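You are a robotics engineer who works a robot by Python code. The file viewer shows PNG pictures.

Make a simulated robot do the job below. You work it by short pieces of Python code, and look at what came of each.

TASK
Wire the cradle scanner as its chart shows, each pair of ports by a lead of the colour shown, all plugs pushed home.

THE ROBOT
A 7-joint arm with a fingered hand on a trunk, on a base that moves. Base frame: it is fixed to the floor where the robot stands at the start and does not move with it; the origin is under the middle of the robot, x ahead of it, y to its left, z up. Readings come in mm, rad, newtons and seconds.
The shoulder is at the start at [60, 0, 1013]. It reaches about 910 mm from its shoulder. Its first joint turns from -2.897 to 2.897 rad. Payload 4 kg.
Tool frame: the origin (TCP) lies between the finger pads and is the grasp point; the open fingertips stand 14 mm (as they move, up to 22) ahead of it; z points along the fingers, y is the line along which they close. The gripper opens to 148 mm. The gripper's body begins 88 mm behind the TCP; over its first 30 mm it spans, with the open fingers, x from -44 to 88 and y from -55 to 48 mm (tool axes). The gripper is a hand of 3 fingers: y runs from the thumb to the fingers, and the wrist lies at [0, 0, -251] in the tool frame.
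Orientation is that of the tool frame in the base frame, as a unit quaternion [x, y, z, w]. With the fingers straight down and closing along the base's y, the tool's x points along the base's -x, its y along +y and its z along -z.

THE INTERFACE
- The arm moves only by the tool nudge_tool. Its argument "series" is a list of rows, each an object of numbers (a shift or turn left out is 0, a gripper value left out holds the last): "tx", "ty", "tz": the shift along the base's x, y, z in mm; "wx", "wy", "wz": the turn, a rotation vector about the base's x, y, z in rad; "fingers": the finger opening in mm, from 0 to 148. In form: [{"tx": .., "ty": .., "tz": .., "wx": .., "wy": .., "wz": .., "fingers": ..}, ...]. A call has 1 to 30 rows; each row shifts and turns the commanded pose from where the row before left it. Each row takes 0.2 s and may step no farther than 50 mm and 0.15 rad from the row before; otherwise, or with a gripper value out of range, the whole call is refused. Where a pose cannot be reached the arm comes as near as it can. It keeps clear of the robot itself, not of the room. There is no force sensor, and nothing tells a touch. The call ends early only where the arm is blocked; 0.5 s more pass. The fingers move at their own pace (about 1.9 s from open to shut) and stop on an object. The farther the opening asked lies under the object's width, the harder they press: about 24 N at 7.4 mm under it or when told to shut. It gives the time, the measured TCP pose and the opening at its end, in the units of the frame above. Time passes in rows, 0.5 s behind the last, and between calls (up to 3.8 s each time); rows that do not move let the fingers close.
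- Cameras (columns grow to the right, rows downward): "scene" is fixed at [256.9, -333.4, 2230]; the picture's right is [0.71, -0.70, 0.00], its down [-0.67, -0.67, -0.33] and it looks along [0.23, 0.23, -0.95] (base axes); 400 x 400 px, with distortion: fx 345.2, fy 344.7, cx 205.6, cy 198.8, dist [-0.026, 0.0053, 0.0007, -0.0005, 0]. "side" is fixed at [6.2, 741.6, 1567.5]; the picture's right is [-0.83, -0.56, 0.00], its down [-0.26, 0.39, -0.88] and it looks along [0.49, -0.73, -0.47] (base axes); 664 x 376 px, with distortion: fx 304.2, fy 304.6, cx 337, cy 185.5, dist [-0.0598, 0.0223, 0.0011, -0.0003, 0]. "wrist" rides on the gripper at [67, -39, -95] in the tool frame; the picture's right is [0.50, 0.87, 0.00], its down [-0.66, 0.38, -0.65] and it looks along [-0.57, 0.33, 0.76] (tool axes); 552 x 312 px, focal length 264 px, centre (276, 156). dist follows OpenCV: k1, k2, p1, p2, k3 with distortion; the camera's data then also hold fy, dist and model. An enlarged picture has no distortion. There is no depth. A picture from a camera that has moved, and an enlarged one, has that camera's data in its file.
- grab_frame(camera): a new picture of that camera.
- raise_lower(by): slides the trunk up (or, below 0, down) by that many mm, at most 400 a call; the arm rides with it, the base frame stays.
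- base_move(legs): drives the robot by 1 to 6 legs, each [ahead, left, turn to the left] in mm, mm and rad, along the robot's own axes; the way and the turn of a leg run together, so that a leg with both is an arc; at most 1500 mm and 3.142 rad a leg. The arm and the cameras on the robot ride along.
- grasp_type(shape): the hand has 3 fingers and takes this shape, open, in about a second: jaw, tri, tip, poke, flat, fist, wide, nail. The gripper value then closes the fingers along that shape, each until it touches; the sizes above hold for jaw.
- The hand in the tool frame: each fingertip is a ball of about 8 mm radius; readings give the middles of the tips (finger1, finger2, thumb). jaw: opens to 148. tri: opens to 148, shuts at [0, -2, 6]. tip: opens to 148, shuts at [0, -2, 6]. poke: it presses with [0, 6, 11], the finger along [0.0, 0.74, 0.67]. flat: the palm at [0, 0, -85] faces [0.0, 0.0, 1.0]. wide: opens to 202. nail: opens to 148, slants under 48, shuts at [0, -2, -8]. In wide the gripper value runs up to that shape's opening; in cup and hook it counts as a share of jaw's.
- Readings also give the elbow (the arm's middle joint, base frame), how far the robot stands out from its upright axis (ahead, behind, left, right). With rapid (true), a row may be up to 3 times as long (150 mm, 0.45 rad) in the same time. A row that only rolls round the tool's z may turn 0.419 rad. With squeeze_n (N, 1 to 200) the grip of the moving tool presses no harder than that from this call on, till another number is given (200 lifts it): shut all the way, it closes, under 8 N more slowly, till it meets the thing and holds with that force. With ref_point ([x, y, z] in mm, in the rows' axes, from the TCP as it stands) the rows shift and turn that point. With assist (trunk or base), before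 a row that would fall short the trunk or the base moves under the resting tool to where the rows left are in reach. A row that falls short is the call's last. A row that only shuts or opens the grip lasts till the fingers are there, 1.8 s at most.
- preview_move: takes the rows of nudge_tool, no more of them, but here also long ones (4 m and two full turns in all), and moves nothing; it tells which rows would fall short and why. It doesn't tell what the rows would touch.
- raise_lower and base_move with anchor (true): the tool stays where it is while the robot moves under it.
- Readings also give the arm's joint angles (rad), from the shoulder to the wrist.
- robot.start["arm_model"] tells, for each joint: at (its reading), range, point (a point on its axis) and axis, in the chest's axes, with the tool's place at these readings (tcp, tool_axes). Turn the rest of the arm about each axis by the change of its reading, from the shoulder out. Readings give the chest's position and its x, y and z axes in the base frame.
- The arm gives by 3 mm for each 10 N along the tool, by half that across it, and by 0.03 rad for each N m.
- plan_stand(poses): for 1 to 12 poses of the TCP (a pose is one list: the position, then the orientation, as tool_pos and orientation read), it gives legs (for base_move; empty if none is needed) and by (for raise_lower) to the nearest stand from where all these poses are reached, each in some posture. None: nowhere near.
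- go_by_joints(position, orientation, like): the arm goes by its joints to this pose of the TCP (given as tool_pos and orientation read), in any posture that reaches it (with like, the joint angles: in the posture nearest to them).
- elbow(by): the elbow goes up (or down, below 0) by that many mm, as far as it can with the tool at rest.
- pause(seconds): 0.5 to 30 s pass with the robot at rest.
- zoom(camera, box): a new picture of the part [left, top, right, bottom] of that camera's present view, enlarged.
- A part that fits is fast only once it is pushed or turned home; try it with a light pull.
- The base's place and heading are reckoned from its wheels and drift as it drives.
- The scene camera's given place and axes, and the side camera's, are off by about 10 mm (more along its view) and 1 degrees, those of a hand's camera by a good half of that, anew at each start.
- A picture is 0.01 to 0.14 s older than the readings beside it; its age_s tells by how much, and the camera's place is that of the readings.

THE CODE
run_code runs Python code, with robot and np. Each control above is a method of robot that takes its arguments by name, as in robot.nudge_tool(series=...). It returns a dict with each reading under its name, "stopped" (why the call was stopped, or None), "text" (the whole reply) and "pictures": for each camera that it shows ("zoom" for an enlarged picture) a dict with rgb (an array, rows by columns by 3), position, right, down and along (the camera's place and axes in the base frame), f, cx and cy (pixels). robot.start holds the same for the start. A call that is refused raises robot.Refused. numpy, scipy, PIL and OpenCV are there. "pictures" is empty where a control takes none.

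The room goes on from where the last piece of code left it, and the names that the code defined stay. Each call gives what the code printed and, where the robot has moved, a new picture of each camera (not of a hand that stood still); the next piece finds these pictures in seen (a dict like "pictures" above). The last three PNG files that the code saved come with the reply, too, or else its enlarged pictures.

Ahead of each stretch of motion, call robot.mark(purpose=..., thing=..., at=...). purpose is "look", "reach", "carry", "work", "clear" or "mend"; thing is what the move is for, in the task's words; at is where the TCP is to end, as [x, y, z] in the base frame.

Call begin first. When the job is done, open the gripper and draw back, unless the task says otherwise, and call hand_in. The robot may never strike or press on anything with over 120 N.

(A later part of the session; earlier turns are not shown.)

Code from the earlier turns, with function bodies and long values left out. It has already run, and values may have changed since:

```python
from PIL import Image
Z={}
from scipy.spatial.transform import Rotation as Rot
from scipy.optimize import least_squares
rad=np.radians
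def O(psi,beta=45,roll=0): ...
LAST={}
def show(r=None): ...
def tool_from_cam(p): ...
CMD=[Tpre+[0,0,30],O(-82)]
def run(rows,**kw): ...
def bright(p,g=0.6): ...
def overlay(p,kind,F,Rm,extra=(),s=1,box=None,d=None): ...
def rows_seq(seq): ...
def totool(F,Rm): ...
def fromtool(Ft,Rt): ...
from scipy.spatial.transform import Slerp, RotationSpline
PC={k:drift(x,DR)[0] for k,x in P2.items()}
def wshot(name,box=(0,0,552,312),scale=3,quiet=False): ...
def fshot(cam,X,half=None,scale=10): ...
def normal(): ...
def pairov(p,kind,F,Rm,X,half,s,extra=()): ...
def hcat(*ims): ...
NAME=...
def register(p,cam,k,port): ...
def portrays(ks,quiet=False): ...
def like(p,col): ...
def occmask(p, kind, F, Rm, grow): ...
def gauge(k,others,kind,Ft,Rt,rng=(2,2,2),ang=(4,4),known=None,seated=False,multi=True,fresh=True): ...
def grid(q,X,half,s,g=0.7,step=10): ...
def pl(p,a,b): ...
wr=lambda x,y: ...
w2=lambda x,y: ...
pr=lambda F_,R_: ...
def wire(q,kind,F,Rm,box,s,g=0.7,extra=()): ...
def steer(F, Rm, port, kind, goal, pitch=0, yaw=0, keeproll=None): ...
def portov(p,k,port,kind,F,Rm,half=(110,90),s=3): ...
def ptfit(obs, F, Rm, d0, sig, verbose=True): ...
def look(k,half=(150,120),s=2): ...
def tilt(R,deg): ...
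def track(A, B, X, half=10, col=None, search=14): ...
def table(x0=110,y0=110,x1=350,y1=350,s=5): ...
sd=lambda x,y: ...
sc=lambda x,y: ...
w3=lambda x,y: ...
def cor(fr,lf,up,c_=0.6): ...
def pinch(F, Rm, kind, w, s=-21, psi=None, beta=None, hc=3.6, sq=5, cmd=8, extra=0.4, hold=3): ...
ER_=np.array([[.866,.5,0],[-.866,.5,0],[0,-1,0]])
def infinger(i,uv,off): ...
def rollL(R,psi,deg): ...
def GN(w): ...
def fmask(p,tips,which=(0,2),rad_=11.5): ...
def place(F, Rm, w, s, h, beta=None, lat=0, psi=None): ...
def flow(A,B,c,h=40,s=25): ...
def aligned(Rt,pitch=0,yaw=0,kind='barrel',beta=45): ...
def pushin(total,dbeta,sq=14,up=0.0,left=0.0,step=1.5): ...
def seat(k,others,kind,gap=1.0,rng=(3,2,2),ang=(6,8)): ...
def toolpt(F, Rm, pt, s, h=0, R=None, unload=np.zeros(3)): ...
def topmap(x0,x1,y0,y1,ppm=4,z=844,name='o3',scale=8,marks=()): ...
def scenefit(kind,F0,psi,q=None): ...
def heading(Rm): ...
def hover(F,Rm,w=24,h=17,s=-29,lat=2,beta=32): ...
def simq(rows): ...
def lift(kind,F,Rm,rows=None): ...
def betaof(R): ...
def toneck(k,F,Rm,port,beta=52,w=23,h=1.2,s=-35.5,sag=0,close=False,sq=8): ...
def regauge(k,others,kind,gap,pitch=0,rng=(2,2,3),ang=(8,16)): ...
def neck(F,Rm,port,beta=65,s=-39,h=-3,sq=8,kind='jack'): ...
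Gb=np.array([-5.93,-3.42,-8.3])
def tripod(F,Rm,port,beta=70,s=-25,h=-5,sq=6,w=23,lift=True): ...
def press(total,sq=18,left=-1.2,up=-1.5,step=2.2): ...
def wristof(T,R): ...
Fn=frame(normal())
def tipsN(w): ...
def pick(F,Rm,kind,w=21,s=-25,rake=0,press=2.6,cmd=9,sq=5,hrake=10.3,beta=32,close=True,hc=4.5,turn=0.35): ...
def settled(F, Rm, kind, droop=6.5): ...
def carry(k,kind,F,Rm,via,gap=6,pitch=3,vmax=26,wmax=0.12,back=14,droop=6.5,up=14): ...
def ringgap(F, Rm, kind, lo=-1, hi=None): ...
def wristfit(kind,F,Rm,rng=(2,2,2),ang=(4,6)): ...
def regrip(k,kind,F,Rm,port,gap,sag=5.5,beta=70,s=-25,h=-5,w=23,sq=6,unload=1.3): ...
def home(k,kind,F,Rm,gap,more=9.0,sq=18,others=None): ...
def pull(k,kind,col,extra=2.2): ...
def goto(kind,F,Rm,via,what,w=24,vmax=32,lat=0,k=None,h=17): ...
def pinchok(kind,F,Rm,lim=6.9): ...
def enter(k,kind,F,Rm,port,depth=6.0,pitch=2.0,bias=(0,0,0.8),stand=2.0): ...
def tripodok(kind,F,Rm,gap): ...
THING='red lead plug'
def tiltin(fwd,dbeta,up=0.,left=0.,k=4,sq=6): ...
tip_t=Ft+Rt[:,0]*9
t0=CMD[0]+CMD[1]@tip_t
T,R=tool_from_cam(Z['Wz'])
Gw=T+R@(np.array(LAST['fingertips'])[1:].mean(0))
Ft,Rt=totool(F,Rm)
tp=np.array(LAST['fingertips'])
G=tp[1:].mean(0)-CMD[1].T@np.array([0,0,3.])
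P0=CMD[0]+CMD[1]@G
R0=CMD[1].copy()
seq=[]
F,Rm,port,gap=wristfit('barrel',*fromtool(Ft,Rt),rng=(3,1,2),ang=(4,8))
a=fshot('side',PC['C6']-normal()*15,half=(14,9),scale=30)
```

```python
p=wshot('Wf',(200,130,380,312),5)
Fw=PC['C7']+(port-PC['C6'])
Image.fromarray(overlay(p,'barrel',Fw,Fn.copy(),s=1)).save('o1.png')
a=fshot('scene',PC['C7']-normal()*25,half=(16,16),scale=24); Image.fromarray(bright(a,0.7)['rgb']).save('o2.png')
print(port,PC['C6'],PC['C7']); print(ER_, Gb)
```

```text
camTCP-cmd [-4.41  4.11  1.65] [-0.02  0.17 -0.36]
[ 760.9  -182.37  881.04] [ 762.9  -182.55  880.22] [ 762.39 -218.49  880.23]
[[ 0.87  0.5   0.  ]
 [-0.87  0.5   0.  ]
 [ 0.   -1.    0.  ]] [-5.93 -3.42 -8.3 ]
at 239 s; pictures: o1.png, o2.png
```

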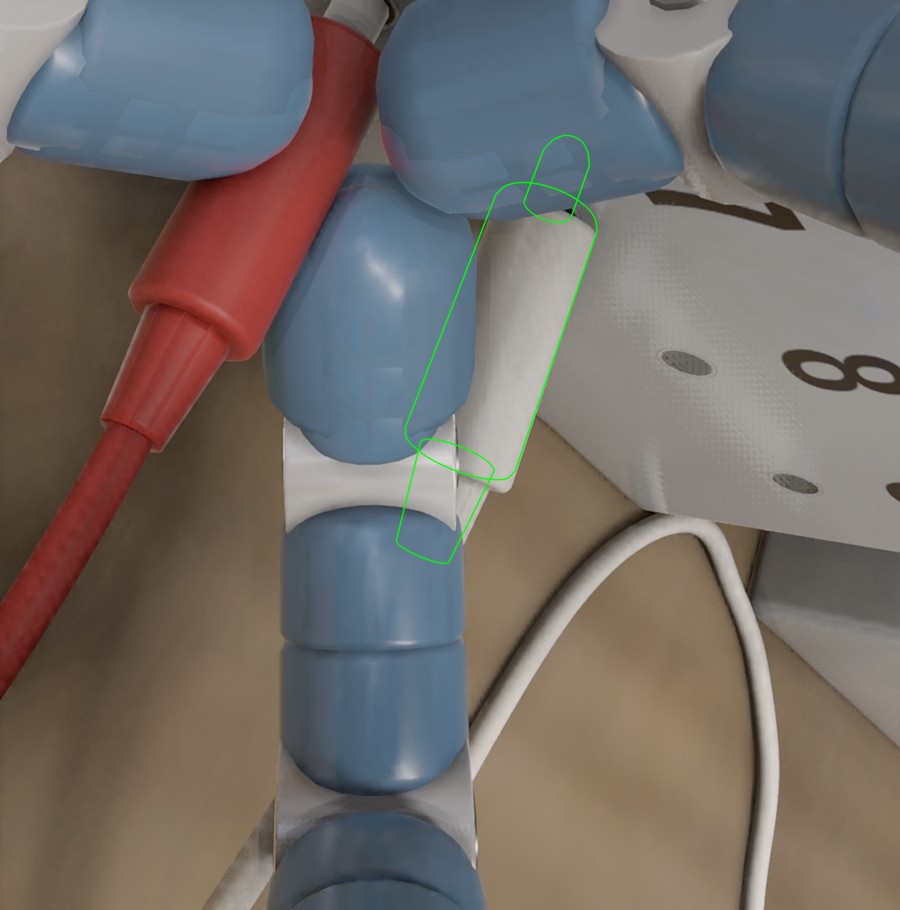

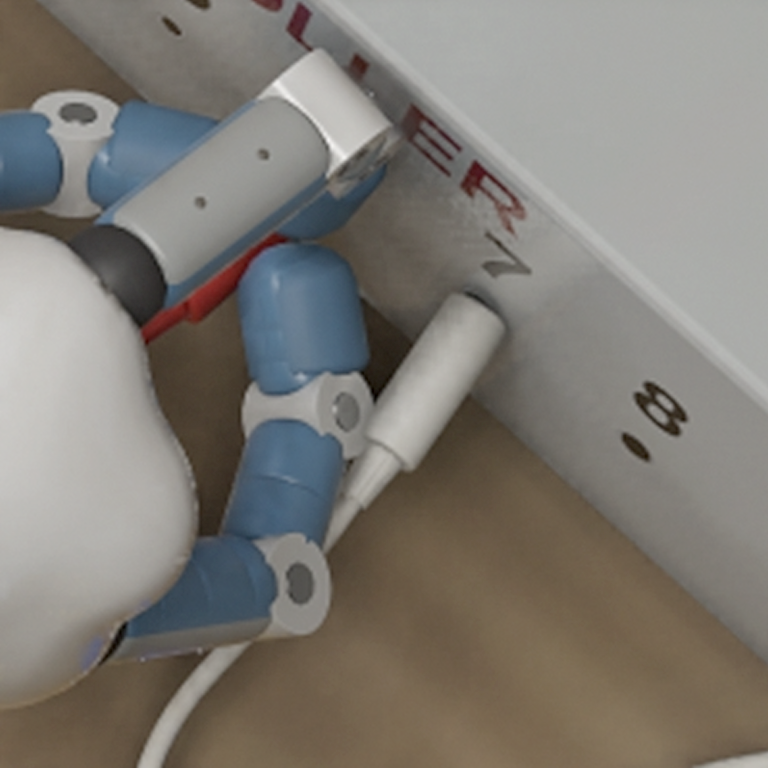

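```python
X=PC['C7']-normal()*15
hS=fshot('scene',X); hD=fshot('side',X)
p7=PC['C7']+(port-PC['C6'])
hS=register(hS,'scene','C7',p7); hD=register(hD,'side','C7',p7)
ims=[pairov(q,'barrel',p7,Fn.copy(),p7-normal()*16,hf,s_,[[p7]]) for q,hf,s_ in((hD,(56,40),5),(hS,(66,66),3))]
Image.fromarray(hcat(*ims)).save('o2.png')
```

```text
at 239 s; pictures: o2.png
```

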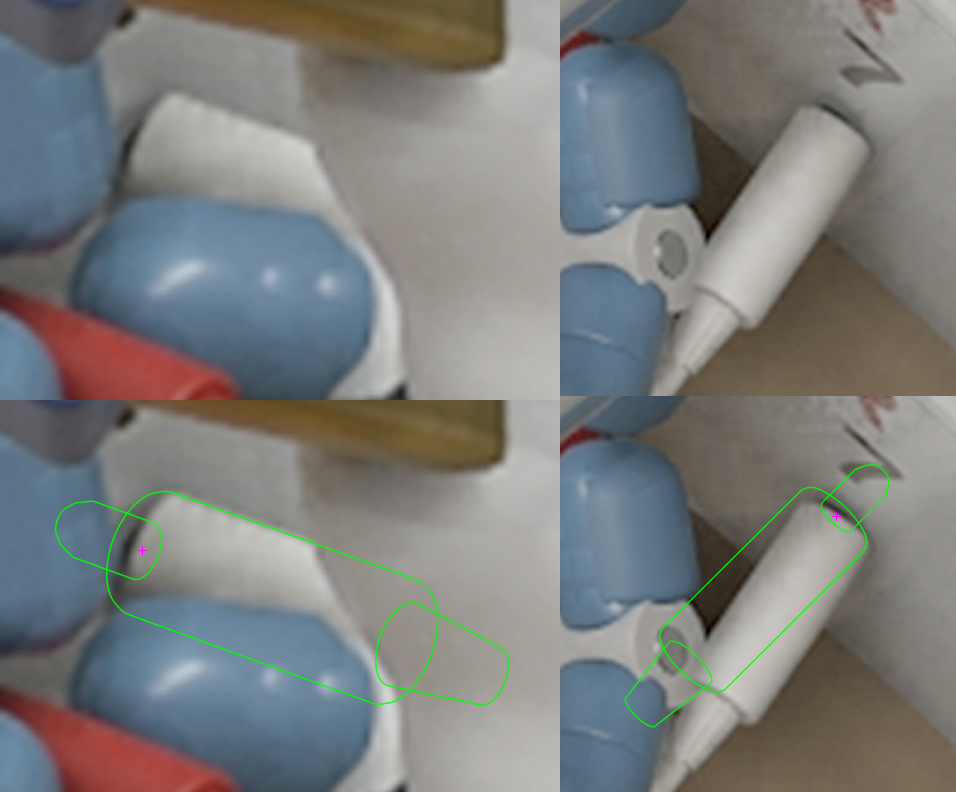

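```python
robot.mark(purpose='work',thing=THING+' into '+NAME['C6'],at=(CMD[0]+[2,3,0]).tolist())
Ft,Rt=totool(F,Rm); T,R=tool_from_cam(Z['Wz'])
# the point of the plug's axis in the pinch, in tool axes
A_t=R.T@(F+Rm[:,0]*-14.4-T); P0=CMD[0]+CMD[1]@A_t; R0=CMD[1].copy(); n=normal(); seq=[]
for d,b,a in (((-0.3,0.3,0.1),0.5,4),((-0.6,0.6,0.3),1.5,11),((-0.8,0.9,0.5),3,19),((-0.5,1.0,0.6),4,26),((0.5,1.0,0.6),5,30),((1.8,1.0,0.6),5,30),((3.0,1.0,0.6),5,30)):
    R_=Rot.from_rotvec(-n*rad(a)).as_matrix()@tilt(R0,b); seq.append((P0+Fn@np.array(d)-R_@A_t,R_,None))
rows=rows_seq(seq); print(robot.preview_move(series=rows)['text']); print(simq(rows).round(0))
```

```text
every row is in reach
fingertips at the last pose, as now bent (base frame): [[752.0, -175.0, 898.0], [746.0, -191.0, 889.0], [749.0, -170.0, 877.0]]
[[ -7.  24. -10. 112.   8. -18.  56.]
 [-16.  25. -18. 113.  15. -20.  47.]
 [-24.  27. -25. 114.  21. -24.  39.]
 [-29.  29. -30. 114.  25. -28.  32.]
 [-31.  30. -31. 115.  26. -30.  29.]
 [-31.  30. -31. 115.  26. -30.  29.]
 [-31.  30. -31. 114.  26. -30.  29.]]
at 239 s; pictures: scene, wrist, side
```

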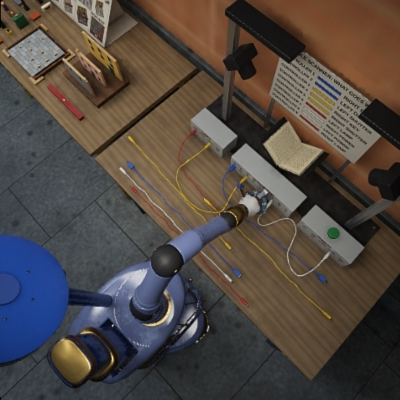

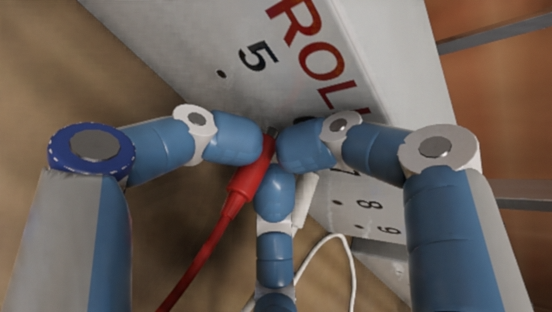

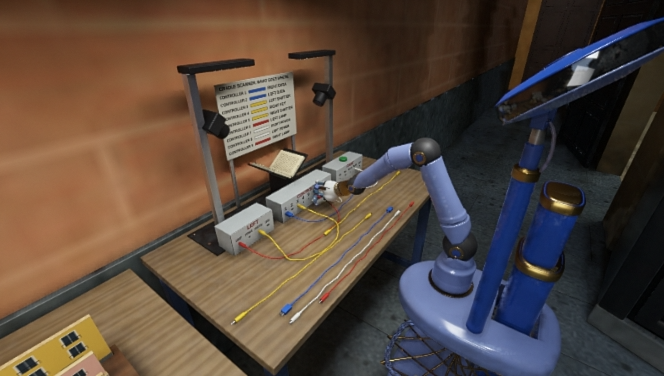

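```python
seq=[]
for a in (2,5.5,9.5,13.5,17.5,21.5,25,27):
    f=a/27; R_=Rot.from_rotvec(-n*rad(a)).as_matrix()@tilt(R0,5*f); seq.append((P0+Fn@np.array([-0.3*f,1.0*f,0.6*f])-R_@A_t,R_,None))
for x in (1.2,2.8): seq.append((P0+Fn@np.array([x,1.0,0.6])-R_@A_t,R_,None))
run(rows_seq(seq),squeeze_n=14); show(); wshot('Wz',(160,60,400,220),6)
F_,R_f=fromtool(Ft,Rt)
F,Rm,port,gap=wristfit('barrel',F_,Fn.copy(),rng=(3,2,2),ang=(6,8))
a=fshot('side',PC['C6']-normal()*15,half=(14,9),scale=24); b=fshot('scene',PC['C7']-normal()*25,half=(14,14),scale=16); Image.fromarray(hcat(bright(a,0.7)['rgb'],bright(b,0.7)['rgb'])).save('o2.png')
```

```text
cmd [ 756.63 -183.12  888.01] meas-cmd [-1.43  2.72 -0.91] [ 0.16 -0.18  0.23]
t 241.8 pos [755.2, -180.4, 887.1] w 8.2 tips [[7.2, 4.7, -9.4], [-11.4, 7.5, -6.4], [0.0, -14.4, -6.9]] q [-30.  29. -30. 114.  24. -29.  33.] elbow [291.6, -72.1, 1189.8] base [51.2, -151.0, -0.004] chest [54.0, -154.4, 911.5]
camTCP-cmd [-1.79  3.21 -0.58] [ 0.2  -0.05  0.15]
fit n 98 med 0.03 in 1.0 {}
rim: score 0.22 gap 5.4 offset -0.2 0.0
yaw,pitch [ 0.36 -3.91]
[[ -8.79   7.73  17.88]
 [-12.24  -8.72   8.91]
 [-10.27  13.43  -1.83]]
at 242 s; pictures: scene, wrist, side, o1.png, o2.png
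```

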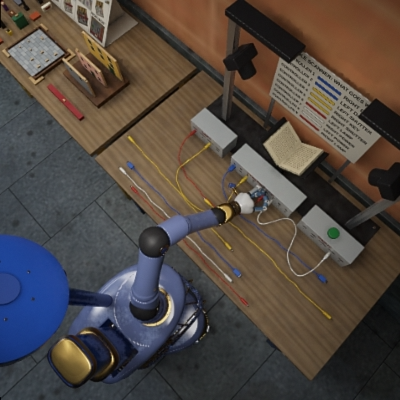

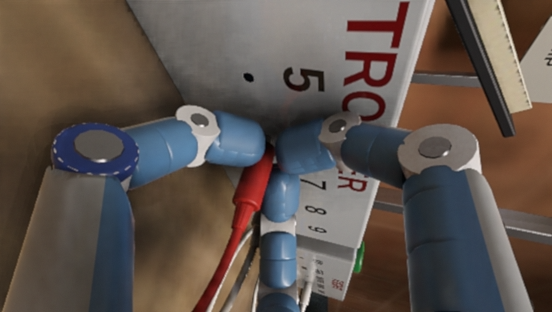

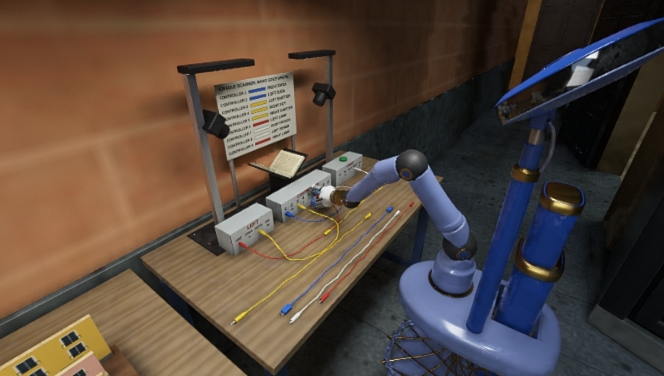

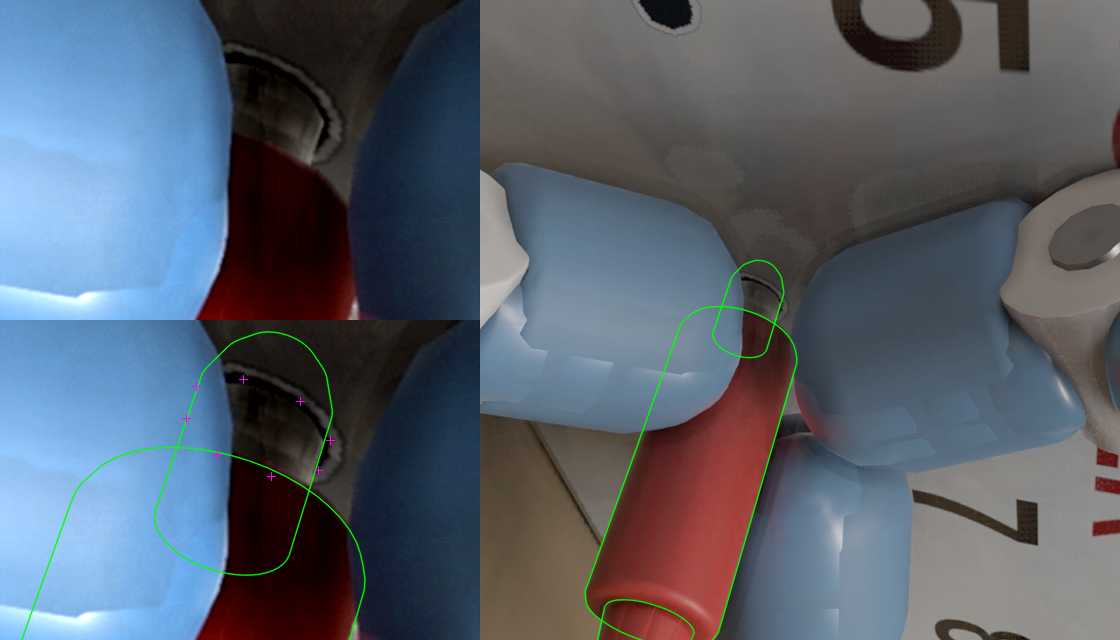

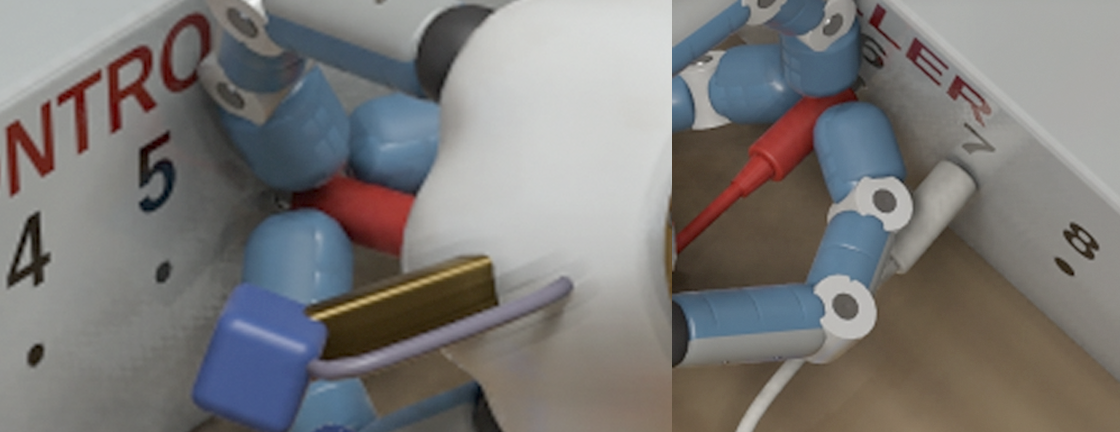

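```python
def handcaps(T,R,r):
    # capsules of the nail hand, tips at radius r
    out=[]
    for i in range(3):
        e=ER_[i]; t=e*r+[0,0,-8.]; j3=e*(r+23)+[0,0,-17.]; j2=e*(57.5+0.45*(r-14.2))+[0,0,-44.]; b=e*36+[0,0,-90.]
        out+=[(t,t+(j3-t)*0.3,8.3),(t+(j3-t)*0.3,j3,9.3),(j3,j2,9.3),(j2,j2,12.),(j2,b,10.)]
    out+=[(np.array([0,0,-135.]),np.array([0,0,-135.]),50),(np.array([0,0,-130.]),np.array([0,0,-260.]),42),(np.array([55,-32,-110.]),np.array([78,-45,-103.]),16)]
    P=[];Rr=[];I=[]
    for j,(a,b,r_) in enumerate(out):
        for f in np.linspace(0,1,1+int(np.linalg.norm(b-a)/3)): P.append(T+R@(a+(b-a)*f)); Rr.append(r_); I.append(j)
    return np.array(P),np.array(Rr),np.array(I)
def clear(T,R,r,port,lats,halfw=6.0):
    P,Rr,I=handcaps(T,R,r); Q=(P-port)@Fn; out={}
    for lat in lats:
        best=99
        for s_ in np.arange(-40,0,1.):
            rr=6.0 if s_>=-30 else 3.96-(-30-s_)*0.12; hw=(halfw-6) if s_>=-30 else 0
            dl=np.maximum(np.abs(Q[:,1]-lat)-hw,0); d=np.sqrt((Q[:,0]-s_)**2+dl**2+Q[:,2]**2) if s_>-30 or s_<-30 else np.sqrt((Q[:,0]-s_)**2+dl**2+Q[:,2]**2)
            rad_=np.sqrt(dl**2+Q[:,2]**2); d=np.sqrt((Q[:,0]-s_)**2+np.maximum(rad_-rr,0)**2)-Rr; best=min(best,d.min())
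        out[lat]=round(best,1)
    out['table']=round((P[:,2]-Rr).min()-840,1)
    dz=np.maximum(Q[:,2]-52,0); out['panel']=round((np.sqrt(np.maximum(-Q[:,0],0)**2+dz**2)-Rr).min(),1)
    return out
def Rgrip(beta,yaw=0,roll=0):
    # yaw>0 swings the wrist to the left; roll>0 lifts the right finger
    n=normal(); R=O(np.degrees(np.arctan2(n[1],n[0]))-yaw,beta); return Rot.from_rotvec(-n*rad(roll)).as_matrix()@R
def tripose(R,rc=13.0):
    # tool-frame point on the plug's axis, and tips (s,lat,h), for three tips closed on a round plug along the port's axis
    u=R.T@normal()
    def f(x):
        c=np.array([x[0],x[1],-8.]); t=ER_*x[2]+[0,0,-8.]-c; return np.linalg.norm(t-np.outer(t@u,u),axis=1)-rc
    x=least_squares(f,[0,0,14.]).x; c=np.array([x[0],x[1],-8.]); t=(ER_*x[2]+[0,0,-8.]-c)@R.T@Fn
    return c,x[2],t
T,R=tool_from_cam(Z['Wz']); print('now',clear(T,R,13.5,port,[-36]), 'open',clear(T,R,19,port,[-36]))
for b,y,ro in((70,0,0),(70,15,0),(70,22,0),(70,22,10),(70,15,20),(70,15,27),(72,28,0),(80,0,0),(80,15,0),(80,22,0)):
    Rg=Rgrip(b,y,ro); c,r_,t=tripose(Rg); s0=-26.5-t[:,0].min()
    print((b,y,ro),'r',round(r_,1),'s',(t[:,0]+s0).round(0),'open',clear(port+normal()*(s0-5.4)-Rg@c-[0,0,3],Rg,18.5,port,[-36]),'home',clear(port+normal()*s0-Rg@c,Rg,r_,port,[-36]))
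```

```text
now {-36: np.float64(-1.0), 'table': np.float64(5.3), 'panel': np.float64(-0.3)} open {-36: np.float64(-2.9), 'table': np.float64(3.3), 'panel': np.float64(-2.5)}
(70, 0, 0) r 13.4 s [-20. -26. -26.] open {-36: np.float64(5.6), 'table': np.float64(9.0), 'panel': np.float64(14.2)} home {-36: np.float64(1.4), 'table': np.float64(13.1), 'panel': np.float64(10.5)}
(70, 15, 0) r 13.6 s [-17. -26. -20.] open {-36: np.float64(8.1), 'table': np.float64(8.7), 'panel': np.float64(11.4)} home {-36: np.float64(4.9), 'table': np.float64(12.7), 'panel': np.float64(7.6)}
(70, 22, 0) r 13.8 s [-15. -26. -18.] open {-36: np.float64(9.8), 'table': np.float64(8.3), 'panel': np.float64(10.2)} home {-36: np.float64(6.8), 'table': np.float64(12.3), 'panel': np.float64(6.3)}
(70, 22, 10) r 13.8 s [-15. -26. -18.] open {-36: np.float64(5.7), 'table': np.float64(-2.4), 'panel': np.float64(10.2)} home {-36: np.float64(2.6), 'table': np.float64(1.9), 'panel': np.float64(6.3)}
(70, 15, 20) r 13.6 s [-17. -26. -20.] open {-36: np.float64(-0.3), 'table': np.float64(-11.1), 'panel': np.float64(11.4)} home {-36: np.float64(-4.0), 'table': np.float64(-6.4), 'panel': np.float64(7.6)}
(70, 15, 27) r 13.6 s [-17. -26. -20.] open {-36: np.float64(-2.1), 'table': np.float64(-17.1), 'panel': np.float64(11.4)} home {-36: np.float64(-4.9), 'table': np.float64(-12.3), 'panel': np.float64(7.6)}
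(72, 28, 0) r 14.0 s [-15. -26. -15.] open {-36: np.float64(11.3), 'table': np.float64(6.4), 'panel': np.float64(10.3)} home {-36: np.float64(8.4), 'table': np.float64(10.3), 'panel': np.float64(6.2)}
(80, 0, 0) r 13.1 s [-23. -26. -26.] open {-36: np.float64(6.2), 'table': np.float64(1.3), 'panel': np.float64(19.3)} home {-36: np.float64(2.4), 'table': np.float64(5.5), 'panel': np.float64(14.8)}
(80, 15, 0) r 13.3 s [-20. -26. -21.] open {-36: np.float64(8.5), 'table': np.float64(1.1), 'panel': np.float64(16.4)} home {-36: np.float64(5.5), 'table': np.float64(5.2), 'panel': np.float64(11.9)}
(80, 22, 0) r 13.6 s [-19. -26. -18.] open {-36: np.float64(10.0), 'table': np.float64(0.8), 'panel': np.float64(13.4)} home {-36: np.float64(7.2), 'table': np.float64(4.9), 'panel': np.float64(9.2)}
at 242 s; pictures: none, as the robot has not moved
```

```python
def ownclear(T,R,r,port,Rs,gap):
    P,Rr,I=handcaps(T,R,r); Q=(P-(port-Rs[:,0]*gap))@Rs; ax=np.maximum(np.maximum(Q[:,0],-30-Q[:,0]),0)
    d=np.sqrt(ax**2+np.maximum(np.linalg.norm(Q[:,1:],axis=1)-6,0)**2)-Rr; return [round(d[(I//5)==i].min(),1) for i in range(3)]
T,R=tool_from_cam(Z['Wz']); off=T-CMD[0]+normal()*0.8; print('off',off)
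sag=6.5; Rs=Fn@Rot.from_euler('zy',[0,-sag],degrees=True).as_matrix()
Rg=Rgrip(70,20,0); c,r_,t=tripose(Rg); s0=-26.5-t[:,0].min(); X1=port+Rs[:,0]*(s0-gap)
b0=betaof(Rot.from_rotvec(normal()*rad(27)).as_matrix()@R); print('beta0',b0, 'dR',np.degrees(Rot.from_matrix(Rgrip(b0,0,27)@R.T).as_rotvec()))
X0=T+R@c; print((X0-port)@Fn,(X1-port)@Fn)
path=[]
for fs_,fy,fr in((0.12,0.05,0.0),(0.35,0.2,0.04),(0.6,0.4,0.14),(0.82,0.6,0.3),(0.95,0.78,0.5),(1,0.92,0.7),(1,1,0.88),(1,1,1)):
    d=(X1-X0)@Fn; X=X0+Fn@(d*[fs_,fr,fr]); R_=Rgrip(b0+(70-b0)*fr,20*fy,27*(1-fr)); T_=X-R_@c; path.append((T_-off,R_,None))
    print(clear(T_,R_,18.4,port,[-36,108]),ownclear(T_,R_,18.4,port,Rs,gap))
rows=rows_seq(path); print([round(np.linalg.norm([r['wx'],r['wy'],r['wz']]),3) for r in rows]); print(robot.preview_move(series=rows)['text']); print(simq(rows).round(0))
```

```text
off [-0.99  3.2  -0.58]
beta0 66.47147099834488 dR [-2.71  2.37  3.97]
[-14.9    5.81  10.62] [-25.1    0.    -2.86]
{-36: np.float64(-1.2), 108: np.float64(45.4), 'table': np.float64(2.9), 'panel': np.float64(-1.4)} [np.float64(15.3), np.float64(3.9), np.float64(1.2)]
{-36: np.float64(-0.6), 108: np.float64(44.2), 'table': np.float64(2.1), 'panel': np.float64(1.1)} [np.float64(15.0), np.float64(3.5), np.float64(1.4)]
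{-36: np.float64(-3.1), 108: np.float64(43.6), 'table': np.float64(1.4), 'panel': np.float64(4.1)} [np.float64(13.8), np.float64(2.4), np.float64(1.7)]
{-36: np.float64(-3.0), 108: np.float64(44.7), 'table': np.float64(1.7), 'panel': np.float64(6.9)} [np.float64(11.8), np.float64(0.9), np.float64(2.1)]
{-36: np.float64(-0.2), 108: np.float64(42.1), 'table': np.float64(3.0), 'panel': np.float64(8.9)} [np.float64(9.0), np.float64(-0.1), np.float64(2.5)]
{-36: np.float64(3.7), 108: np.float64(38.5), 'table': np.float64(4.9), 'panel': np.float64(9.9)} [np.float64(6.2), np.float64(0.0), np.float64(2.9)]
{-36: np.float64(7.0), 108: np.float64(36.0), 'table': np.float64(7.0), 'panel': np.float64(10.2)} [np.float64(3.8), np.float64(1.1), np.float64(3.2)]
{-36: np.float64(9.2), 108: np.float64(35.2), 'table': np.float64(8.6), 'panel': np.float64(10.4)} [np.float64(2.4), np.float64(2.3), np.float64(3.4)]
[np.float64(0.079), np.float64(0.056), np.float64(0.084), np.float64(0.102), np.float64(0.111), np.float64(0.104), np.float64(0.086), np.float64(0.054)]
every row is in reach
fingertips at the last pose, as now bent (base frame): [[740.0, -186.0, 884.0], [732.0, -196.0, 870.0], [741.0, -173.0, 869.0]]
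[[-28.  28. -29. 115.  18. -28.  33.]
 [-30.  29. -31. 115.  23. -29.  32.]
 [-32.  30. -32. 116.  29. -31.  32.]
 [-33.  31. -32. 116.  34. -33.  34.]
 [-33.  31. -31. 115.  38. -33.  37.]
 [-32.  31. -30. 115.  41. -33.  40.]
 [-31.  31. -28. 115.  41. -32.  44.]
 [-29.  30. -27. 115.  39. -31.  48.]]
at 242 s; pictures: scene, wrist, side
```

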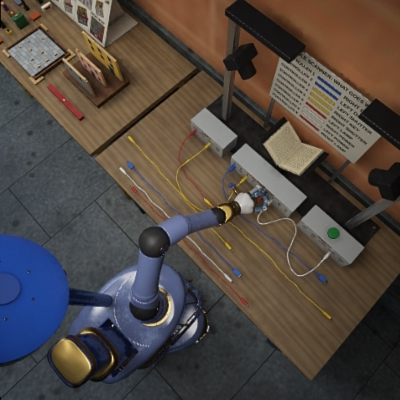

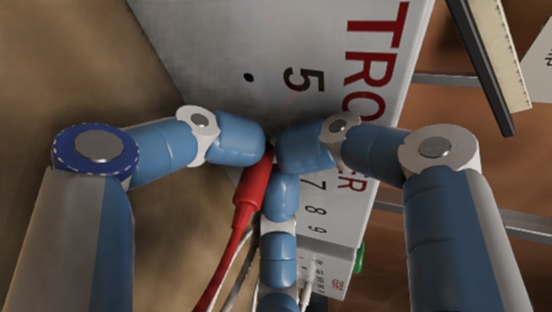

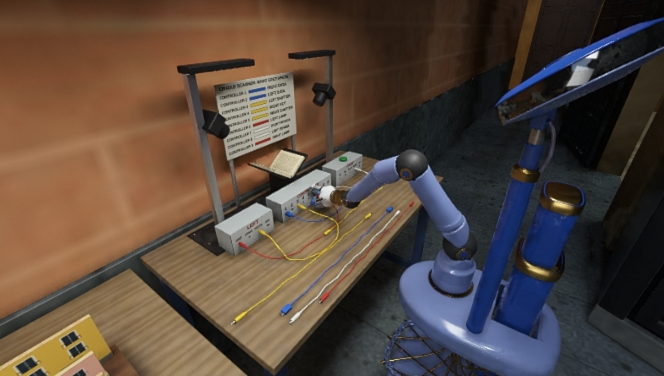

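```python
Dm=Rot.from_matrix(R@Rgrip(b0,0,27).T).as_rotvec(); path=[]
for fs_,fy,fr,fm in((0.2,0.08,0.0,0.8),(0.55,0.25,0.0,0.5),(0.9,0.48,0.06,0.25),(1.15,0.7,0.2,0.1),(1.2,0.88,0.42,0),(1.15,0.98,0.66,0),(1.06,1,0.87,0),(1,1,1,0)):
    d=(X1-X0)@Fn; X=X0+Fn@(d*[fs_,min(1,fr*0.9+0.1*fy),fr]); R_=Rot.from_rotvec(Dm*fm).as_matrix()@Rgrip(b0+(70-b0)*fr,20*fy,27*(1-fr)); T_=X-R_@c; path.append((T_-off,R_,None))
    print(clear(T_,R_,18.9,port,[-36,108]),ownclear(T_,R_,18.9,port,Rs,gap))
X2=port+Fn@np.array([s0-gap+0.3,0,0.4]); d=X2-X1
rows=[dict(fingers=22)]+rows_seq(path)+[dict(fingers=0)]+[dict(zip(('tx','ty','tz'),map(float,d*f))) for f in(0.45,0.55)]
print([round(np.linalg.norm([r.get('wx',0),r.get('wy',0),r.get('wz',0)]),3) for r in rows])
t_=robot.preview_move(series=rows)['text']; assert 'every row' in t_, t_
robot.mark(purpose='work',thing=THING+': press it home in '+NAME['C6'],at=(path[-1][0]+d+normal()*(gap+3)).tolist())
run(rows,squeeze_n=6); show(); p=wshot('Wz',(160,60,400,220),6); T,R=tool_from_cam(p)
F,Rm,port,gap=wristfit('barrel',T+R@c+Fn@[-s0,0,0],Fn.copy(),rng=(4,2,2),ang=(6,8))
a=fshot('side',PC['C6']-normal()*15,half=(14,9),scale=24); b=fshot('scene',PC['C7']-normal()*25,half=(14,14),scale=16); Image.fromarray(hcat(bright(a,0.7)['rgb'],bright(b,0.7)['rgb'])).save('o2.png')
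```

```text
{-36: np.float64(-1.4), 108: np.float64(43.6), 'table': np.float64(2.8), 'panel': np.float64(-0.4)} [np.float64(15.8), np.float64(3.6), np.float64(2.2)]
{-36: np.float64(0.0), 108: np.float64(42.4), 'table': np.float64(1.7), 'panel': np.float64(3.1)} [np.float64(16.2), np.float64(4.0), np.float64(1.9)]
{-36: np.float64(0.8), 108: np.float64(41.3), 'table': np.float64(0.6), 'panel': np.float64(6.9)} [np.float64(15.7), np.float64(3.6), np.float64(1.8)]
{-36: np.float64(1.4), 108: np.float64(41.8), 'table': np.float64(0.4), 'panel': np.float64(10.0)} [np.float64(14.0), np.float64(2.1), np.float64(2.0)]
{-36: np.float64(2.2), 108: np.float64(42.5), 'table': np.float64(1.7), 'panel': np.float64(11.1)} [np.float64(10.9), np.float64(0.5), np.float64(2.4)]
{-36: np.float64(4.2), 108: np.float64(38.6), 'table': np.float64(4.2), 'panel': np.float64(11.3)} [np.float64(7.4), np.float64(0.3), np.float64(3.0)]
{-36: np.float64(7.0), 108: np.float64(36.2), 'table': np.float64(6.8), 'panel': np.float64(10.7)} [np.float64(4.5), np.float64(1.5), np.float64(3.6)]
{-36: np.float64(9.2), 108: np.float64(35.0), 'table': np.float64(8.5), 'panel': np.float64(10.2)} [np.float64(2.8), np.float64(2.7), np.float64(3.9)]
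[np.float64(0.0), np.float64(0.012), np.float64(0.038), np.float64(0.062), np.float64(0.087), np.float64(0.11), np.float64(0.115), np.float64(0.096), np.float64(0.059), np.float64(0.0), np.float64(0.0), np.float64(0.0)]
cmd [ 745.17 -189.45  877.31] meas-cmd [-0.17  2.35 -1.41] [-0.38 -0.1  -0.33]
t 246.1 pos [745.0, -187.1, 875.9] w 10.3 tips [[13.4, 9.3, -7.0], [-9.3, 5.0, -9.8], [0.0, -13.8, -8.1]] q [-30.  30. -27. 115.  41. -31.  46.] elbow [291.0, -70.5, 1187.7] base [51.2, -151.0, -0.004] chest [54.5, -154.4, 911.5]
camTCP-cmd [ 0.19  2.75 -1.24] [-0.24  0.07 -0.15]
fit n 132 med 0.49 in 0.95 {}
rim: score 0.44 gap 5.6 offset 0.2 0.4
yaw,pitch [-3.74 -1.86]
[[-12.89  -5.77  13.97]
 [-24.1  -10.32  -5.91]
 [-17.04   9.43  -7.61]]
at 246 s; pictures: scene, wrist, side, o1.png, o2.png
```

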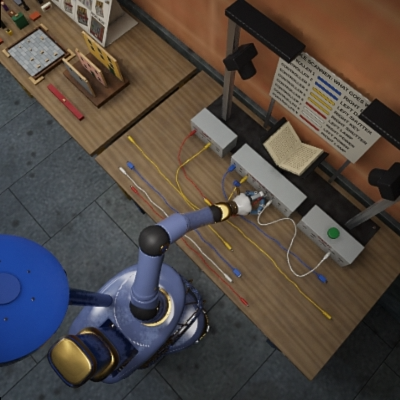

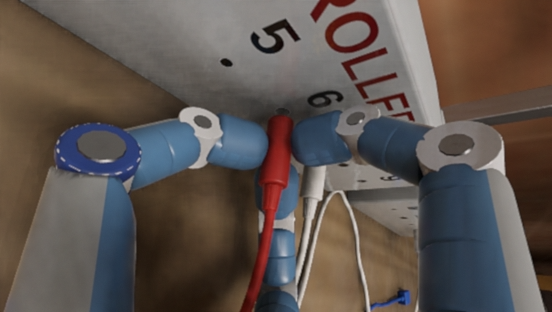

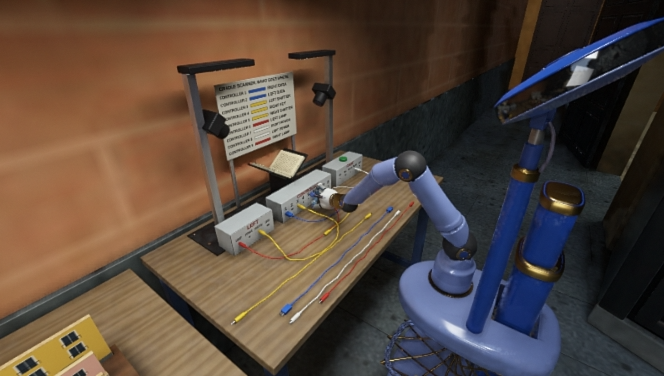

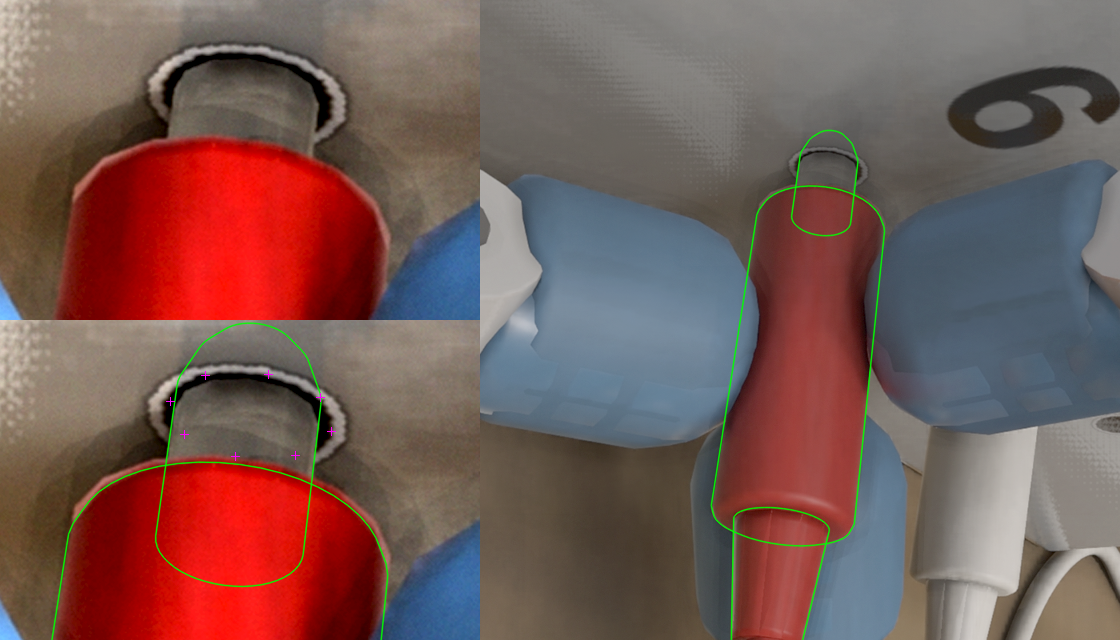

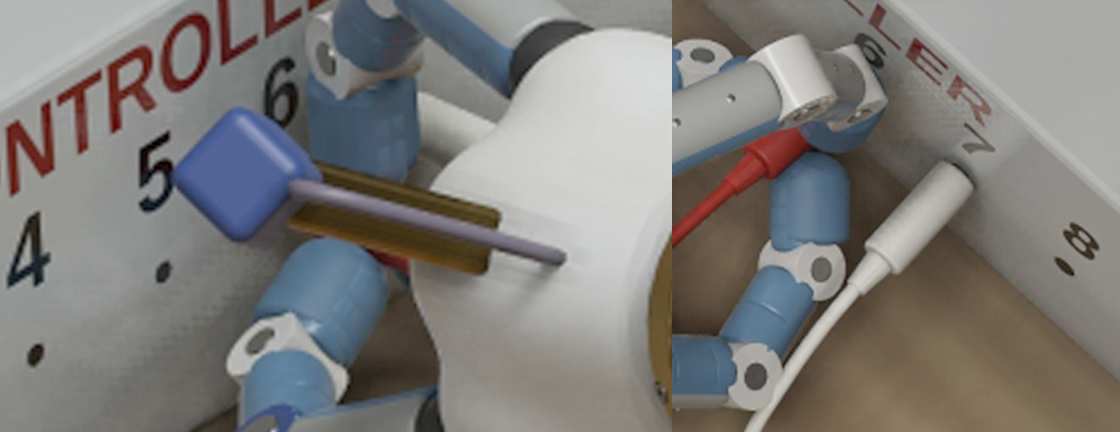

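```python
press(gap+9,sq=18,left=-3.2,up=-1.7,step=2.3)
F,Rm,port,e=regauge('C6',['C5','C4','C8'],'barrel',0.0,pitch=0,rng=(3,2,2),ang=(2,2))
```

```text
cmd [ 759.72 -192.88  875.61] meas-cmd [-2.62  0.98 -3.41] [-0.42  0.15 -0.14]
t 248.2 pos [757.1, -191.9, 872.2] w 6.0 tips [[5.4, 8.3, -10.9], [-4.4, 1.9, -11.7], [0.6, -7.9, -11.7]] q [-28.  32. -27. 112.  39. -30.  47.] elbow [303.3, -69.3, 1177.6] base [51.2, -151.1, -0.004] chest [54.2, -154.6, 911.5]
camTCP-cmd [-4.09  0.89 -2.79] [-0.35  0.1  -0.21]
   C5 q 1.0 grow 0.03 on z [-1.59 -0.97  0.  ] 
   C8 q 0.56 grow 0.07 on z [-1.5  -1.74  0.  ] DROP
fit n 92 med 1.08 in 0.58 {}
wrist FACE (in,left,up) [-0.59 -0.58 -2.7 ] yaw,pitch [3.85 3.28] roll -0.1
fit n 127 med 0.91 in 0.74 {}
three FACE (in,left,up) [ 0.28 -1.91 -3.76] yaw,pitch [1.2  1.33] roll 0.1
shift [-1.34 -1.18 -0.28] in tool [ 7.86 -4.84  2.11] [ 0.48 -0.14  0.87]
[[-14.36  -7.78   9.03]
 [-18.81  -5.51  -1.59]
 [-15.     4.79  -2.28]]
at 251 s; pictures: scene, wrist, side, o2.png, o1.png
```

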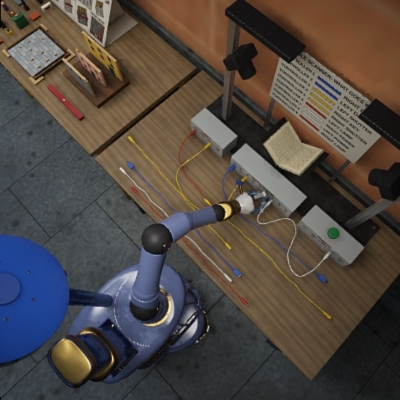

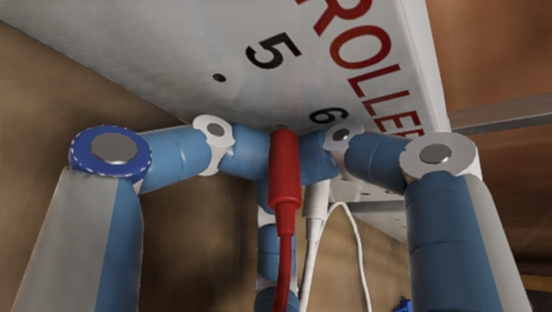

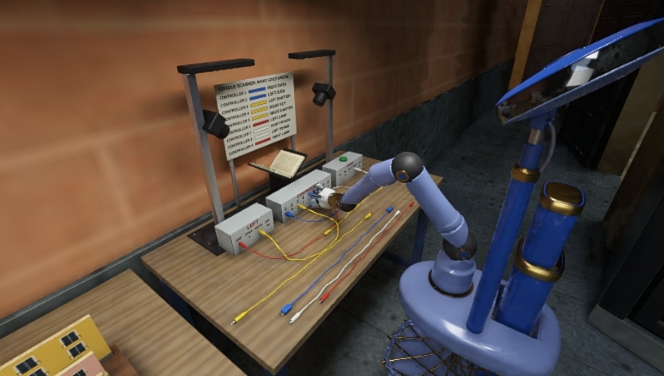

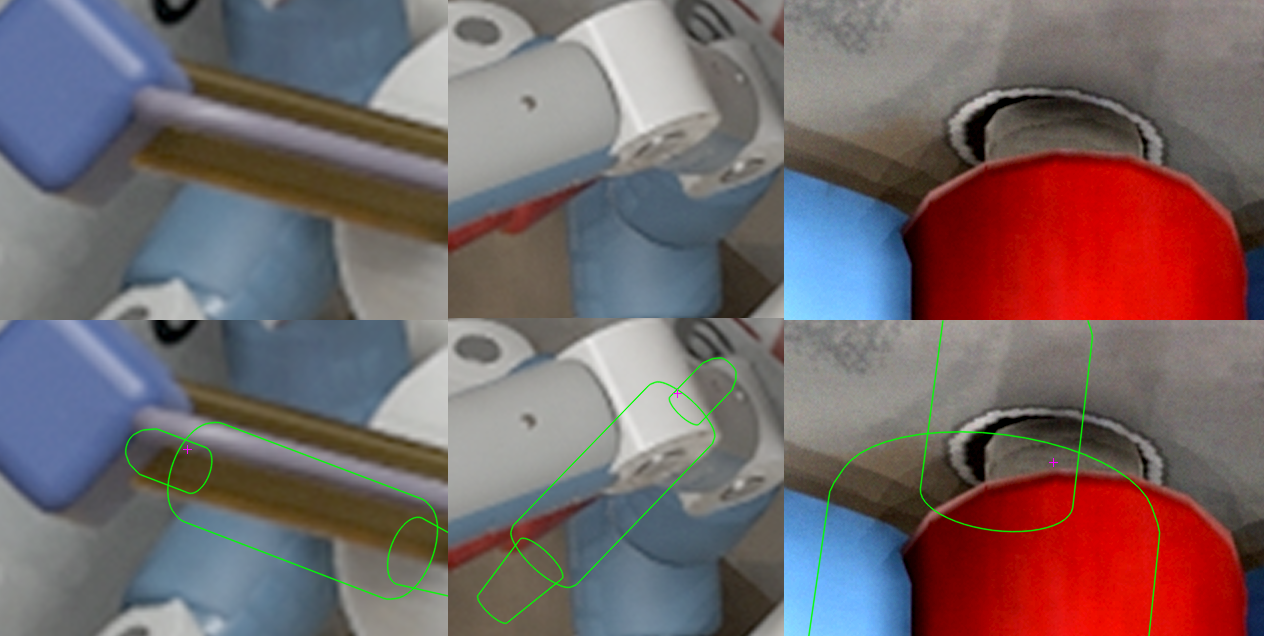

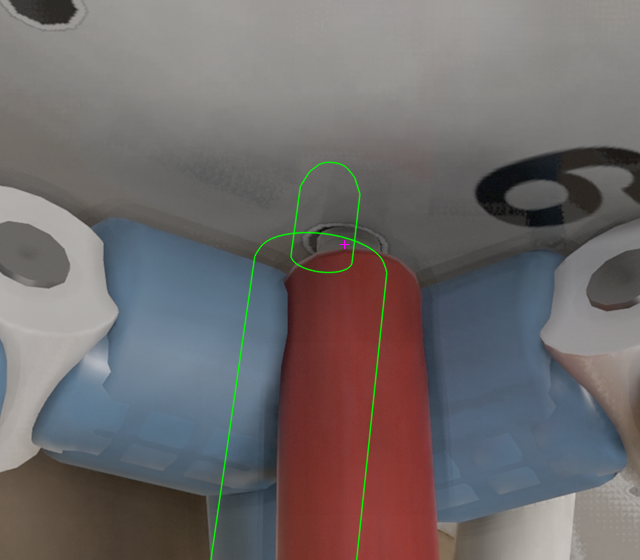

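```python
wshot('Wz',(160,90,400,250),6)
Rs=Fn@Rot.from_euler('zy',[-12,8],degrees=True).as_matrix(); sh=np.array([-1.6,-0.9,-0.3]); p6=PC['C6']+sh
F,Rm,port,gap=wristfit('barrel',p6-Rs[:,0]*4.5,Rs,rng=(3,2,2),ang=(10,10))
print(port-p6)
a=fshot('side',PC['C6']-normal()*25,half=(20,13),scale=16); b=fshot('scene',PC['C6']-normal()*35,half=(18,18),scale=14); Image.fromarray(hcat(bright(a,0.7)['rgb'],bright(b,0.7)['rgb'])).save('o2.png')
```

```text
camTCP-cmd [-3.81  0.78 -2.89] [-0.35  0.1  -0.22]
fit n 121 med 0.46 in 0.97 {}
rim: score 0.29 gap 5.3 offset 0.2 0.0
yaw,pitch [ -7.02 -12.8 ]
[[ -8.14 -11.34   1.75]
 [-10.13  -9.71  -9.7 ]
 [ -7.77   1.03  -9.78]]
[ 0.46 -0.53  0.14]
at 261 s; pictures: o1.png, o2.png
```

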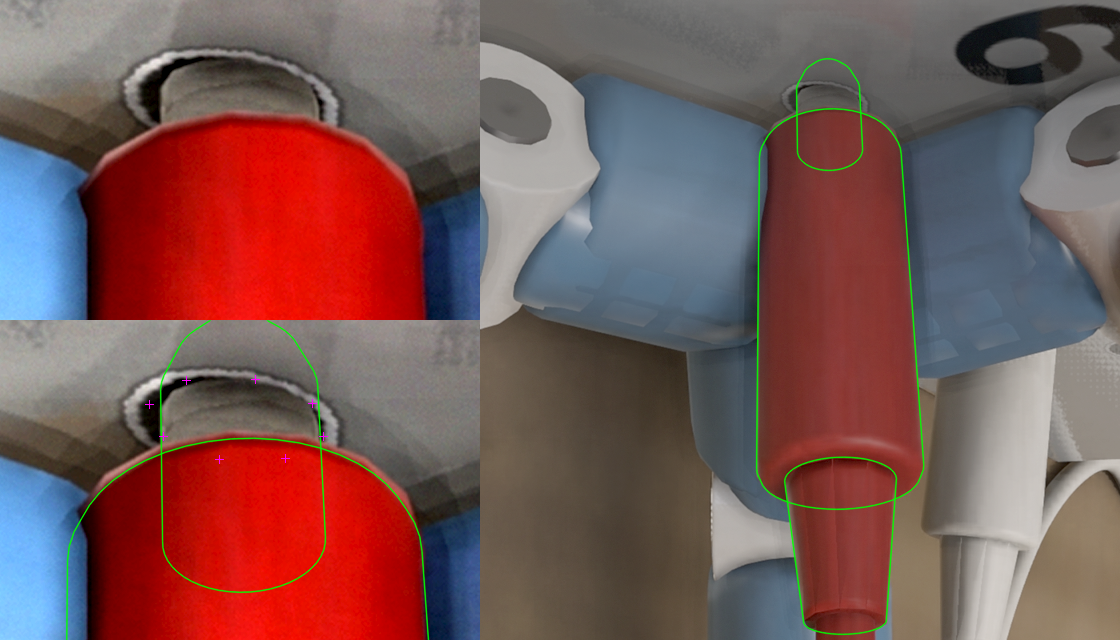

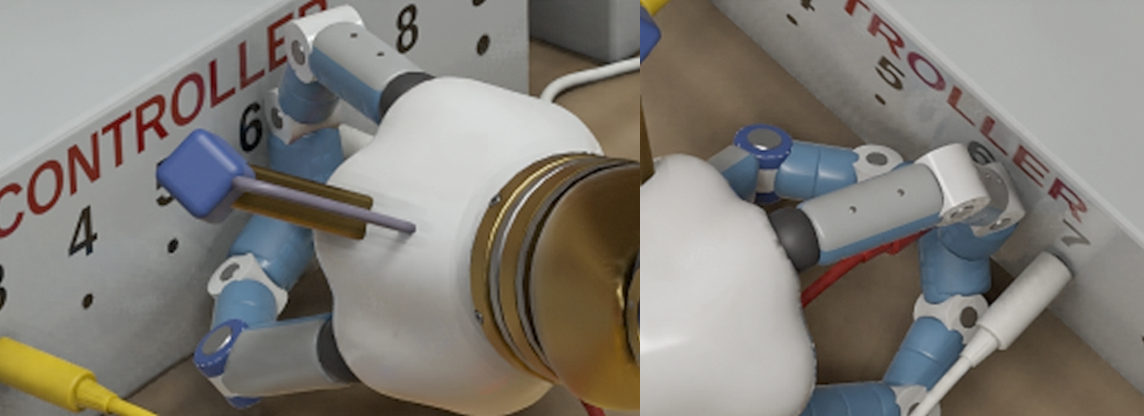

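```python
T,R=tool_from_cam(Z['Wz']); off=np.array([0.0,2.4,-1.0]); gap=5.3
Rs=Fn@Rot.from_euler('zy',[-1.5,-4.0],degrees=True).as_matrix()
Rg=Rgrip(74,9,0); c,r_,t=tripose(Rg); s0=-26.5-t[:,0].min(); X1=port+Rs[:,0]*(s0-gap)
print(t, np.degrees(np.arctan2(t[:,2],t[:,1])))
X0=T+R@c; print((X0-port)@Fn,(X1-port)@Fn); path=[]; off0=T-CMD[0]
sl=Slerp([0,1],Rot.from_matrix([R,Rg]))
for fs_,fl,fr in((0.12,0.4,0.03),(0.4,0.85,0.15),(0.72,1,0.45),(0.93,1,0.8),(1,1,1)):
    d=(X1-X0)@Fn; X=X0+Fn@(d*[fs_,fl,fl]); R_=sl(fr).as_matrix(); T_=X-R_@c; path.append((T_-off,R_,None))
    print(clear(T_,R_,18.9,port,[-36,108]),ownclear(T_,R_,18.9,port,Rs,gap))
print('home',clear(port+normal()*s0-Rg@c,Rg,r_,port,[-36]))
rows=[dict(fingers=22)]+rows_seq(path)
t_=robot.preview_move(series=rows)['text']; assert 'every row' in t_, t_
robot.mark(purpose='mend',thing=THING+': grip it anew in '+NAME['C6'],at=path[-1][0].tolist())
run(rows,squeeze_n=6); show(); p=wshot('Wz',(160,60,400,220),6); T,R=tool_from_cam(p)
F,Rm,port,gap=wristfit('barrel',port-Rs[:,0]*gap+(T-CMD[0]-off)*0,Rs,rng=(3,2,2),ang=(8,10))
a=fshot('side',PC['C6']-normal()*25,half=(20,13),scale=16); b=fshot('scene',PC['C6']-normal()*35,half=(18,18),scale=14); Image.fromarray(hcat(bright(a,0.7)['rgb'],bright(b,0.7)['rgb'])).save('o2.png')
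```

```text
[[  3.63  -0.86  12.97]
 [ -3.62 -11.4   -6.25]
 [ -0.01  11.4   -6.25]] [  93.8  -151.28  -28.72]
[-12.73  -5.31  -4.77] [-28.1    0.74  -1.97]
{-36: np.float64(4.5), 108: np.float64(34.4), 'table': np.float64(8.5), 'panel': np.float64(-0.6)} [np.float64(1.5), np.float64(6.7), np.float64(3.1)]
{-36: np.float64(6.0), 108: np.float64(33.5), 'table': np.float64(9.4), 'panel': np.float64(3.9)} [np.float64(2.4), np.float64(3.9), np.float64(4.2)]
{-36: np.float64(7.0), 108: np.float64(36.9), 'table': np.float64(9.1), 'panel': np.float64(9.2)} [np.float64(3.1), np.float64(3.3), np.float64(4.5)]
{-36: np.float64(7.2), 108: np.float64(41.3), 'table': np.float64(8.1), 'panel': np.float64(13.0)} [np.float64(3.5), np.float64(3.8), np.float64(4.3)]
{-36: np.float64(7.0), 108: np.float64(43.8), 'table': np.float64(7.5), 'panel': np.float64(14.3)} [np.float64(3.6), np.float64(4.0), np.float64(4.2)]
home {-36: np.float64(3.9), 'table': np.float64(10.7), 'panel': np.float64(10.6)}
cmd [ 741.24 -186.8   877.05] meas-cmd [-0.04  2.   -1.55] [ 0.11 -0.05 -0.24]
t 266.7 pos [741.2, -184.8, 875.5] w 22.8 tips [[17.8, 10.4, -8.2], [-16.5, 10.7, -8.2], [-0.2, -18.9, -7.8]] q [-18.  28. -19. 120.  12. -40.  62.] elbow [292.1, -106.4, 1190.0] base [51.3, -151.0, -0.004] chest [53.5, -153.5, 911.2]
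camTCP-cmd [ 0.78  1.42 -1.39] [-0.04  0.08 -0.15]
fit n 152 med 1.34 in 0.6 {}
rim: score 0.14 gap 9.2 offset 0.6 -0.4
yaw,pitch [-4.95 11.42]
[[-10.55  -2.11  23.14]
 [-25.42 -18.92  -2.8 ]
 [-23.03  14.76  -4.11]]
at 267 s; pictures: scene, wrist, side, o1.png, o2.png
```

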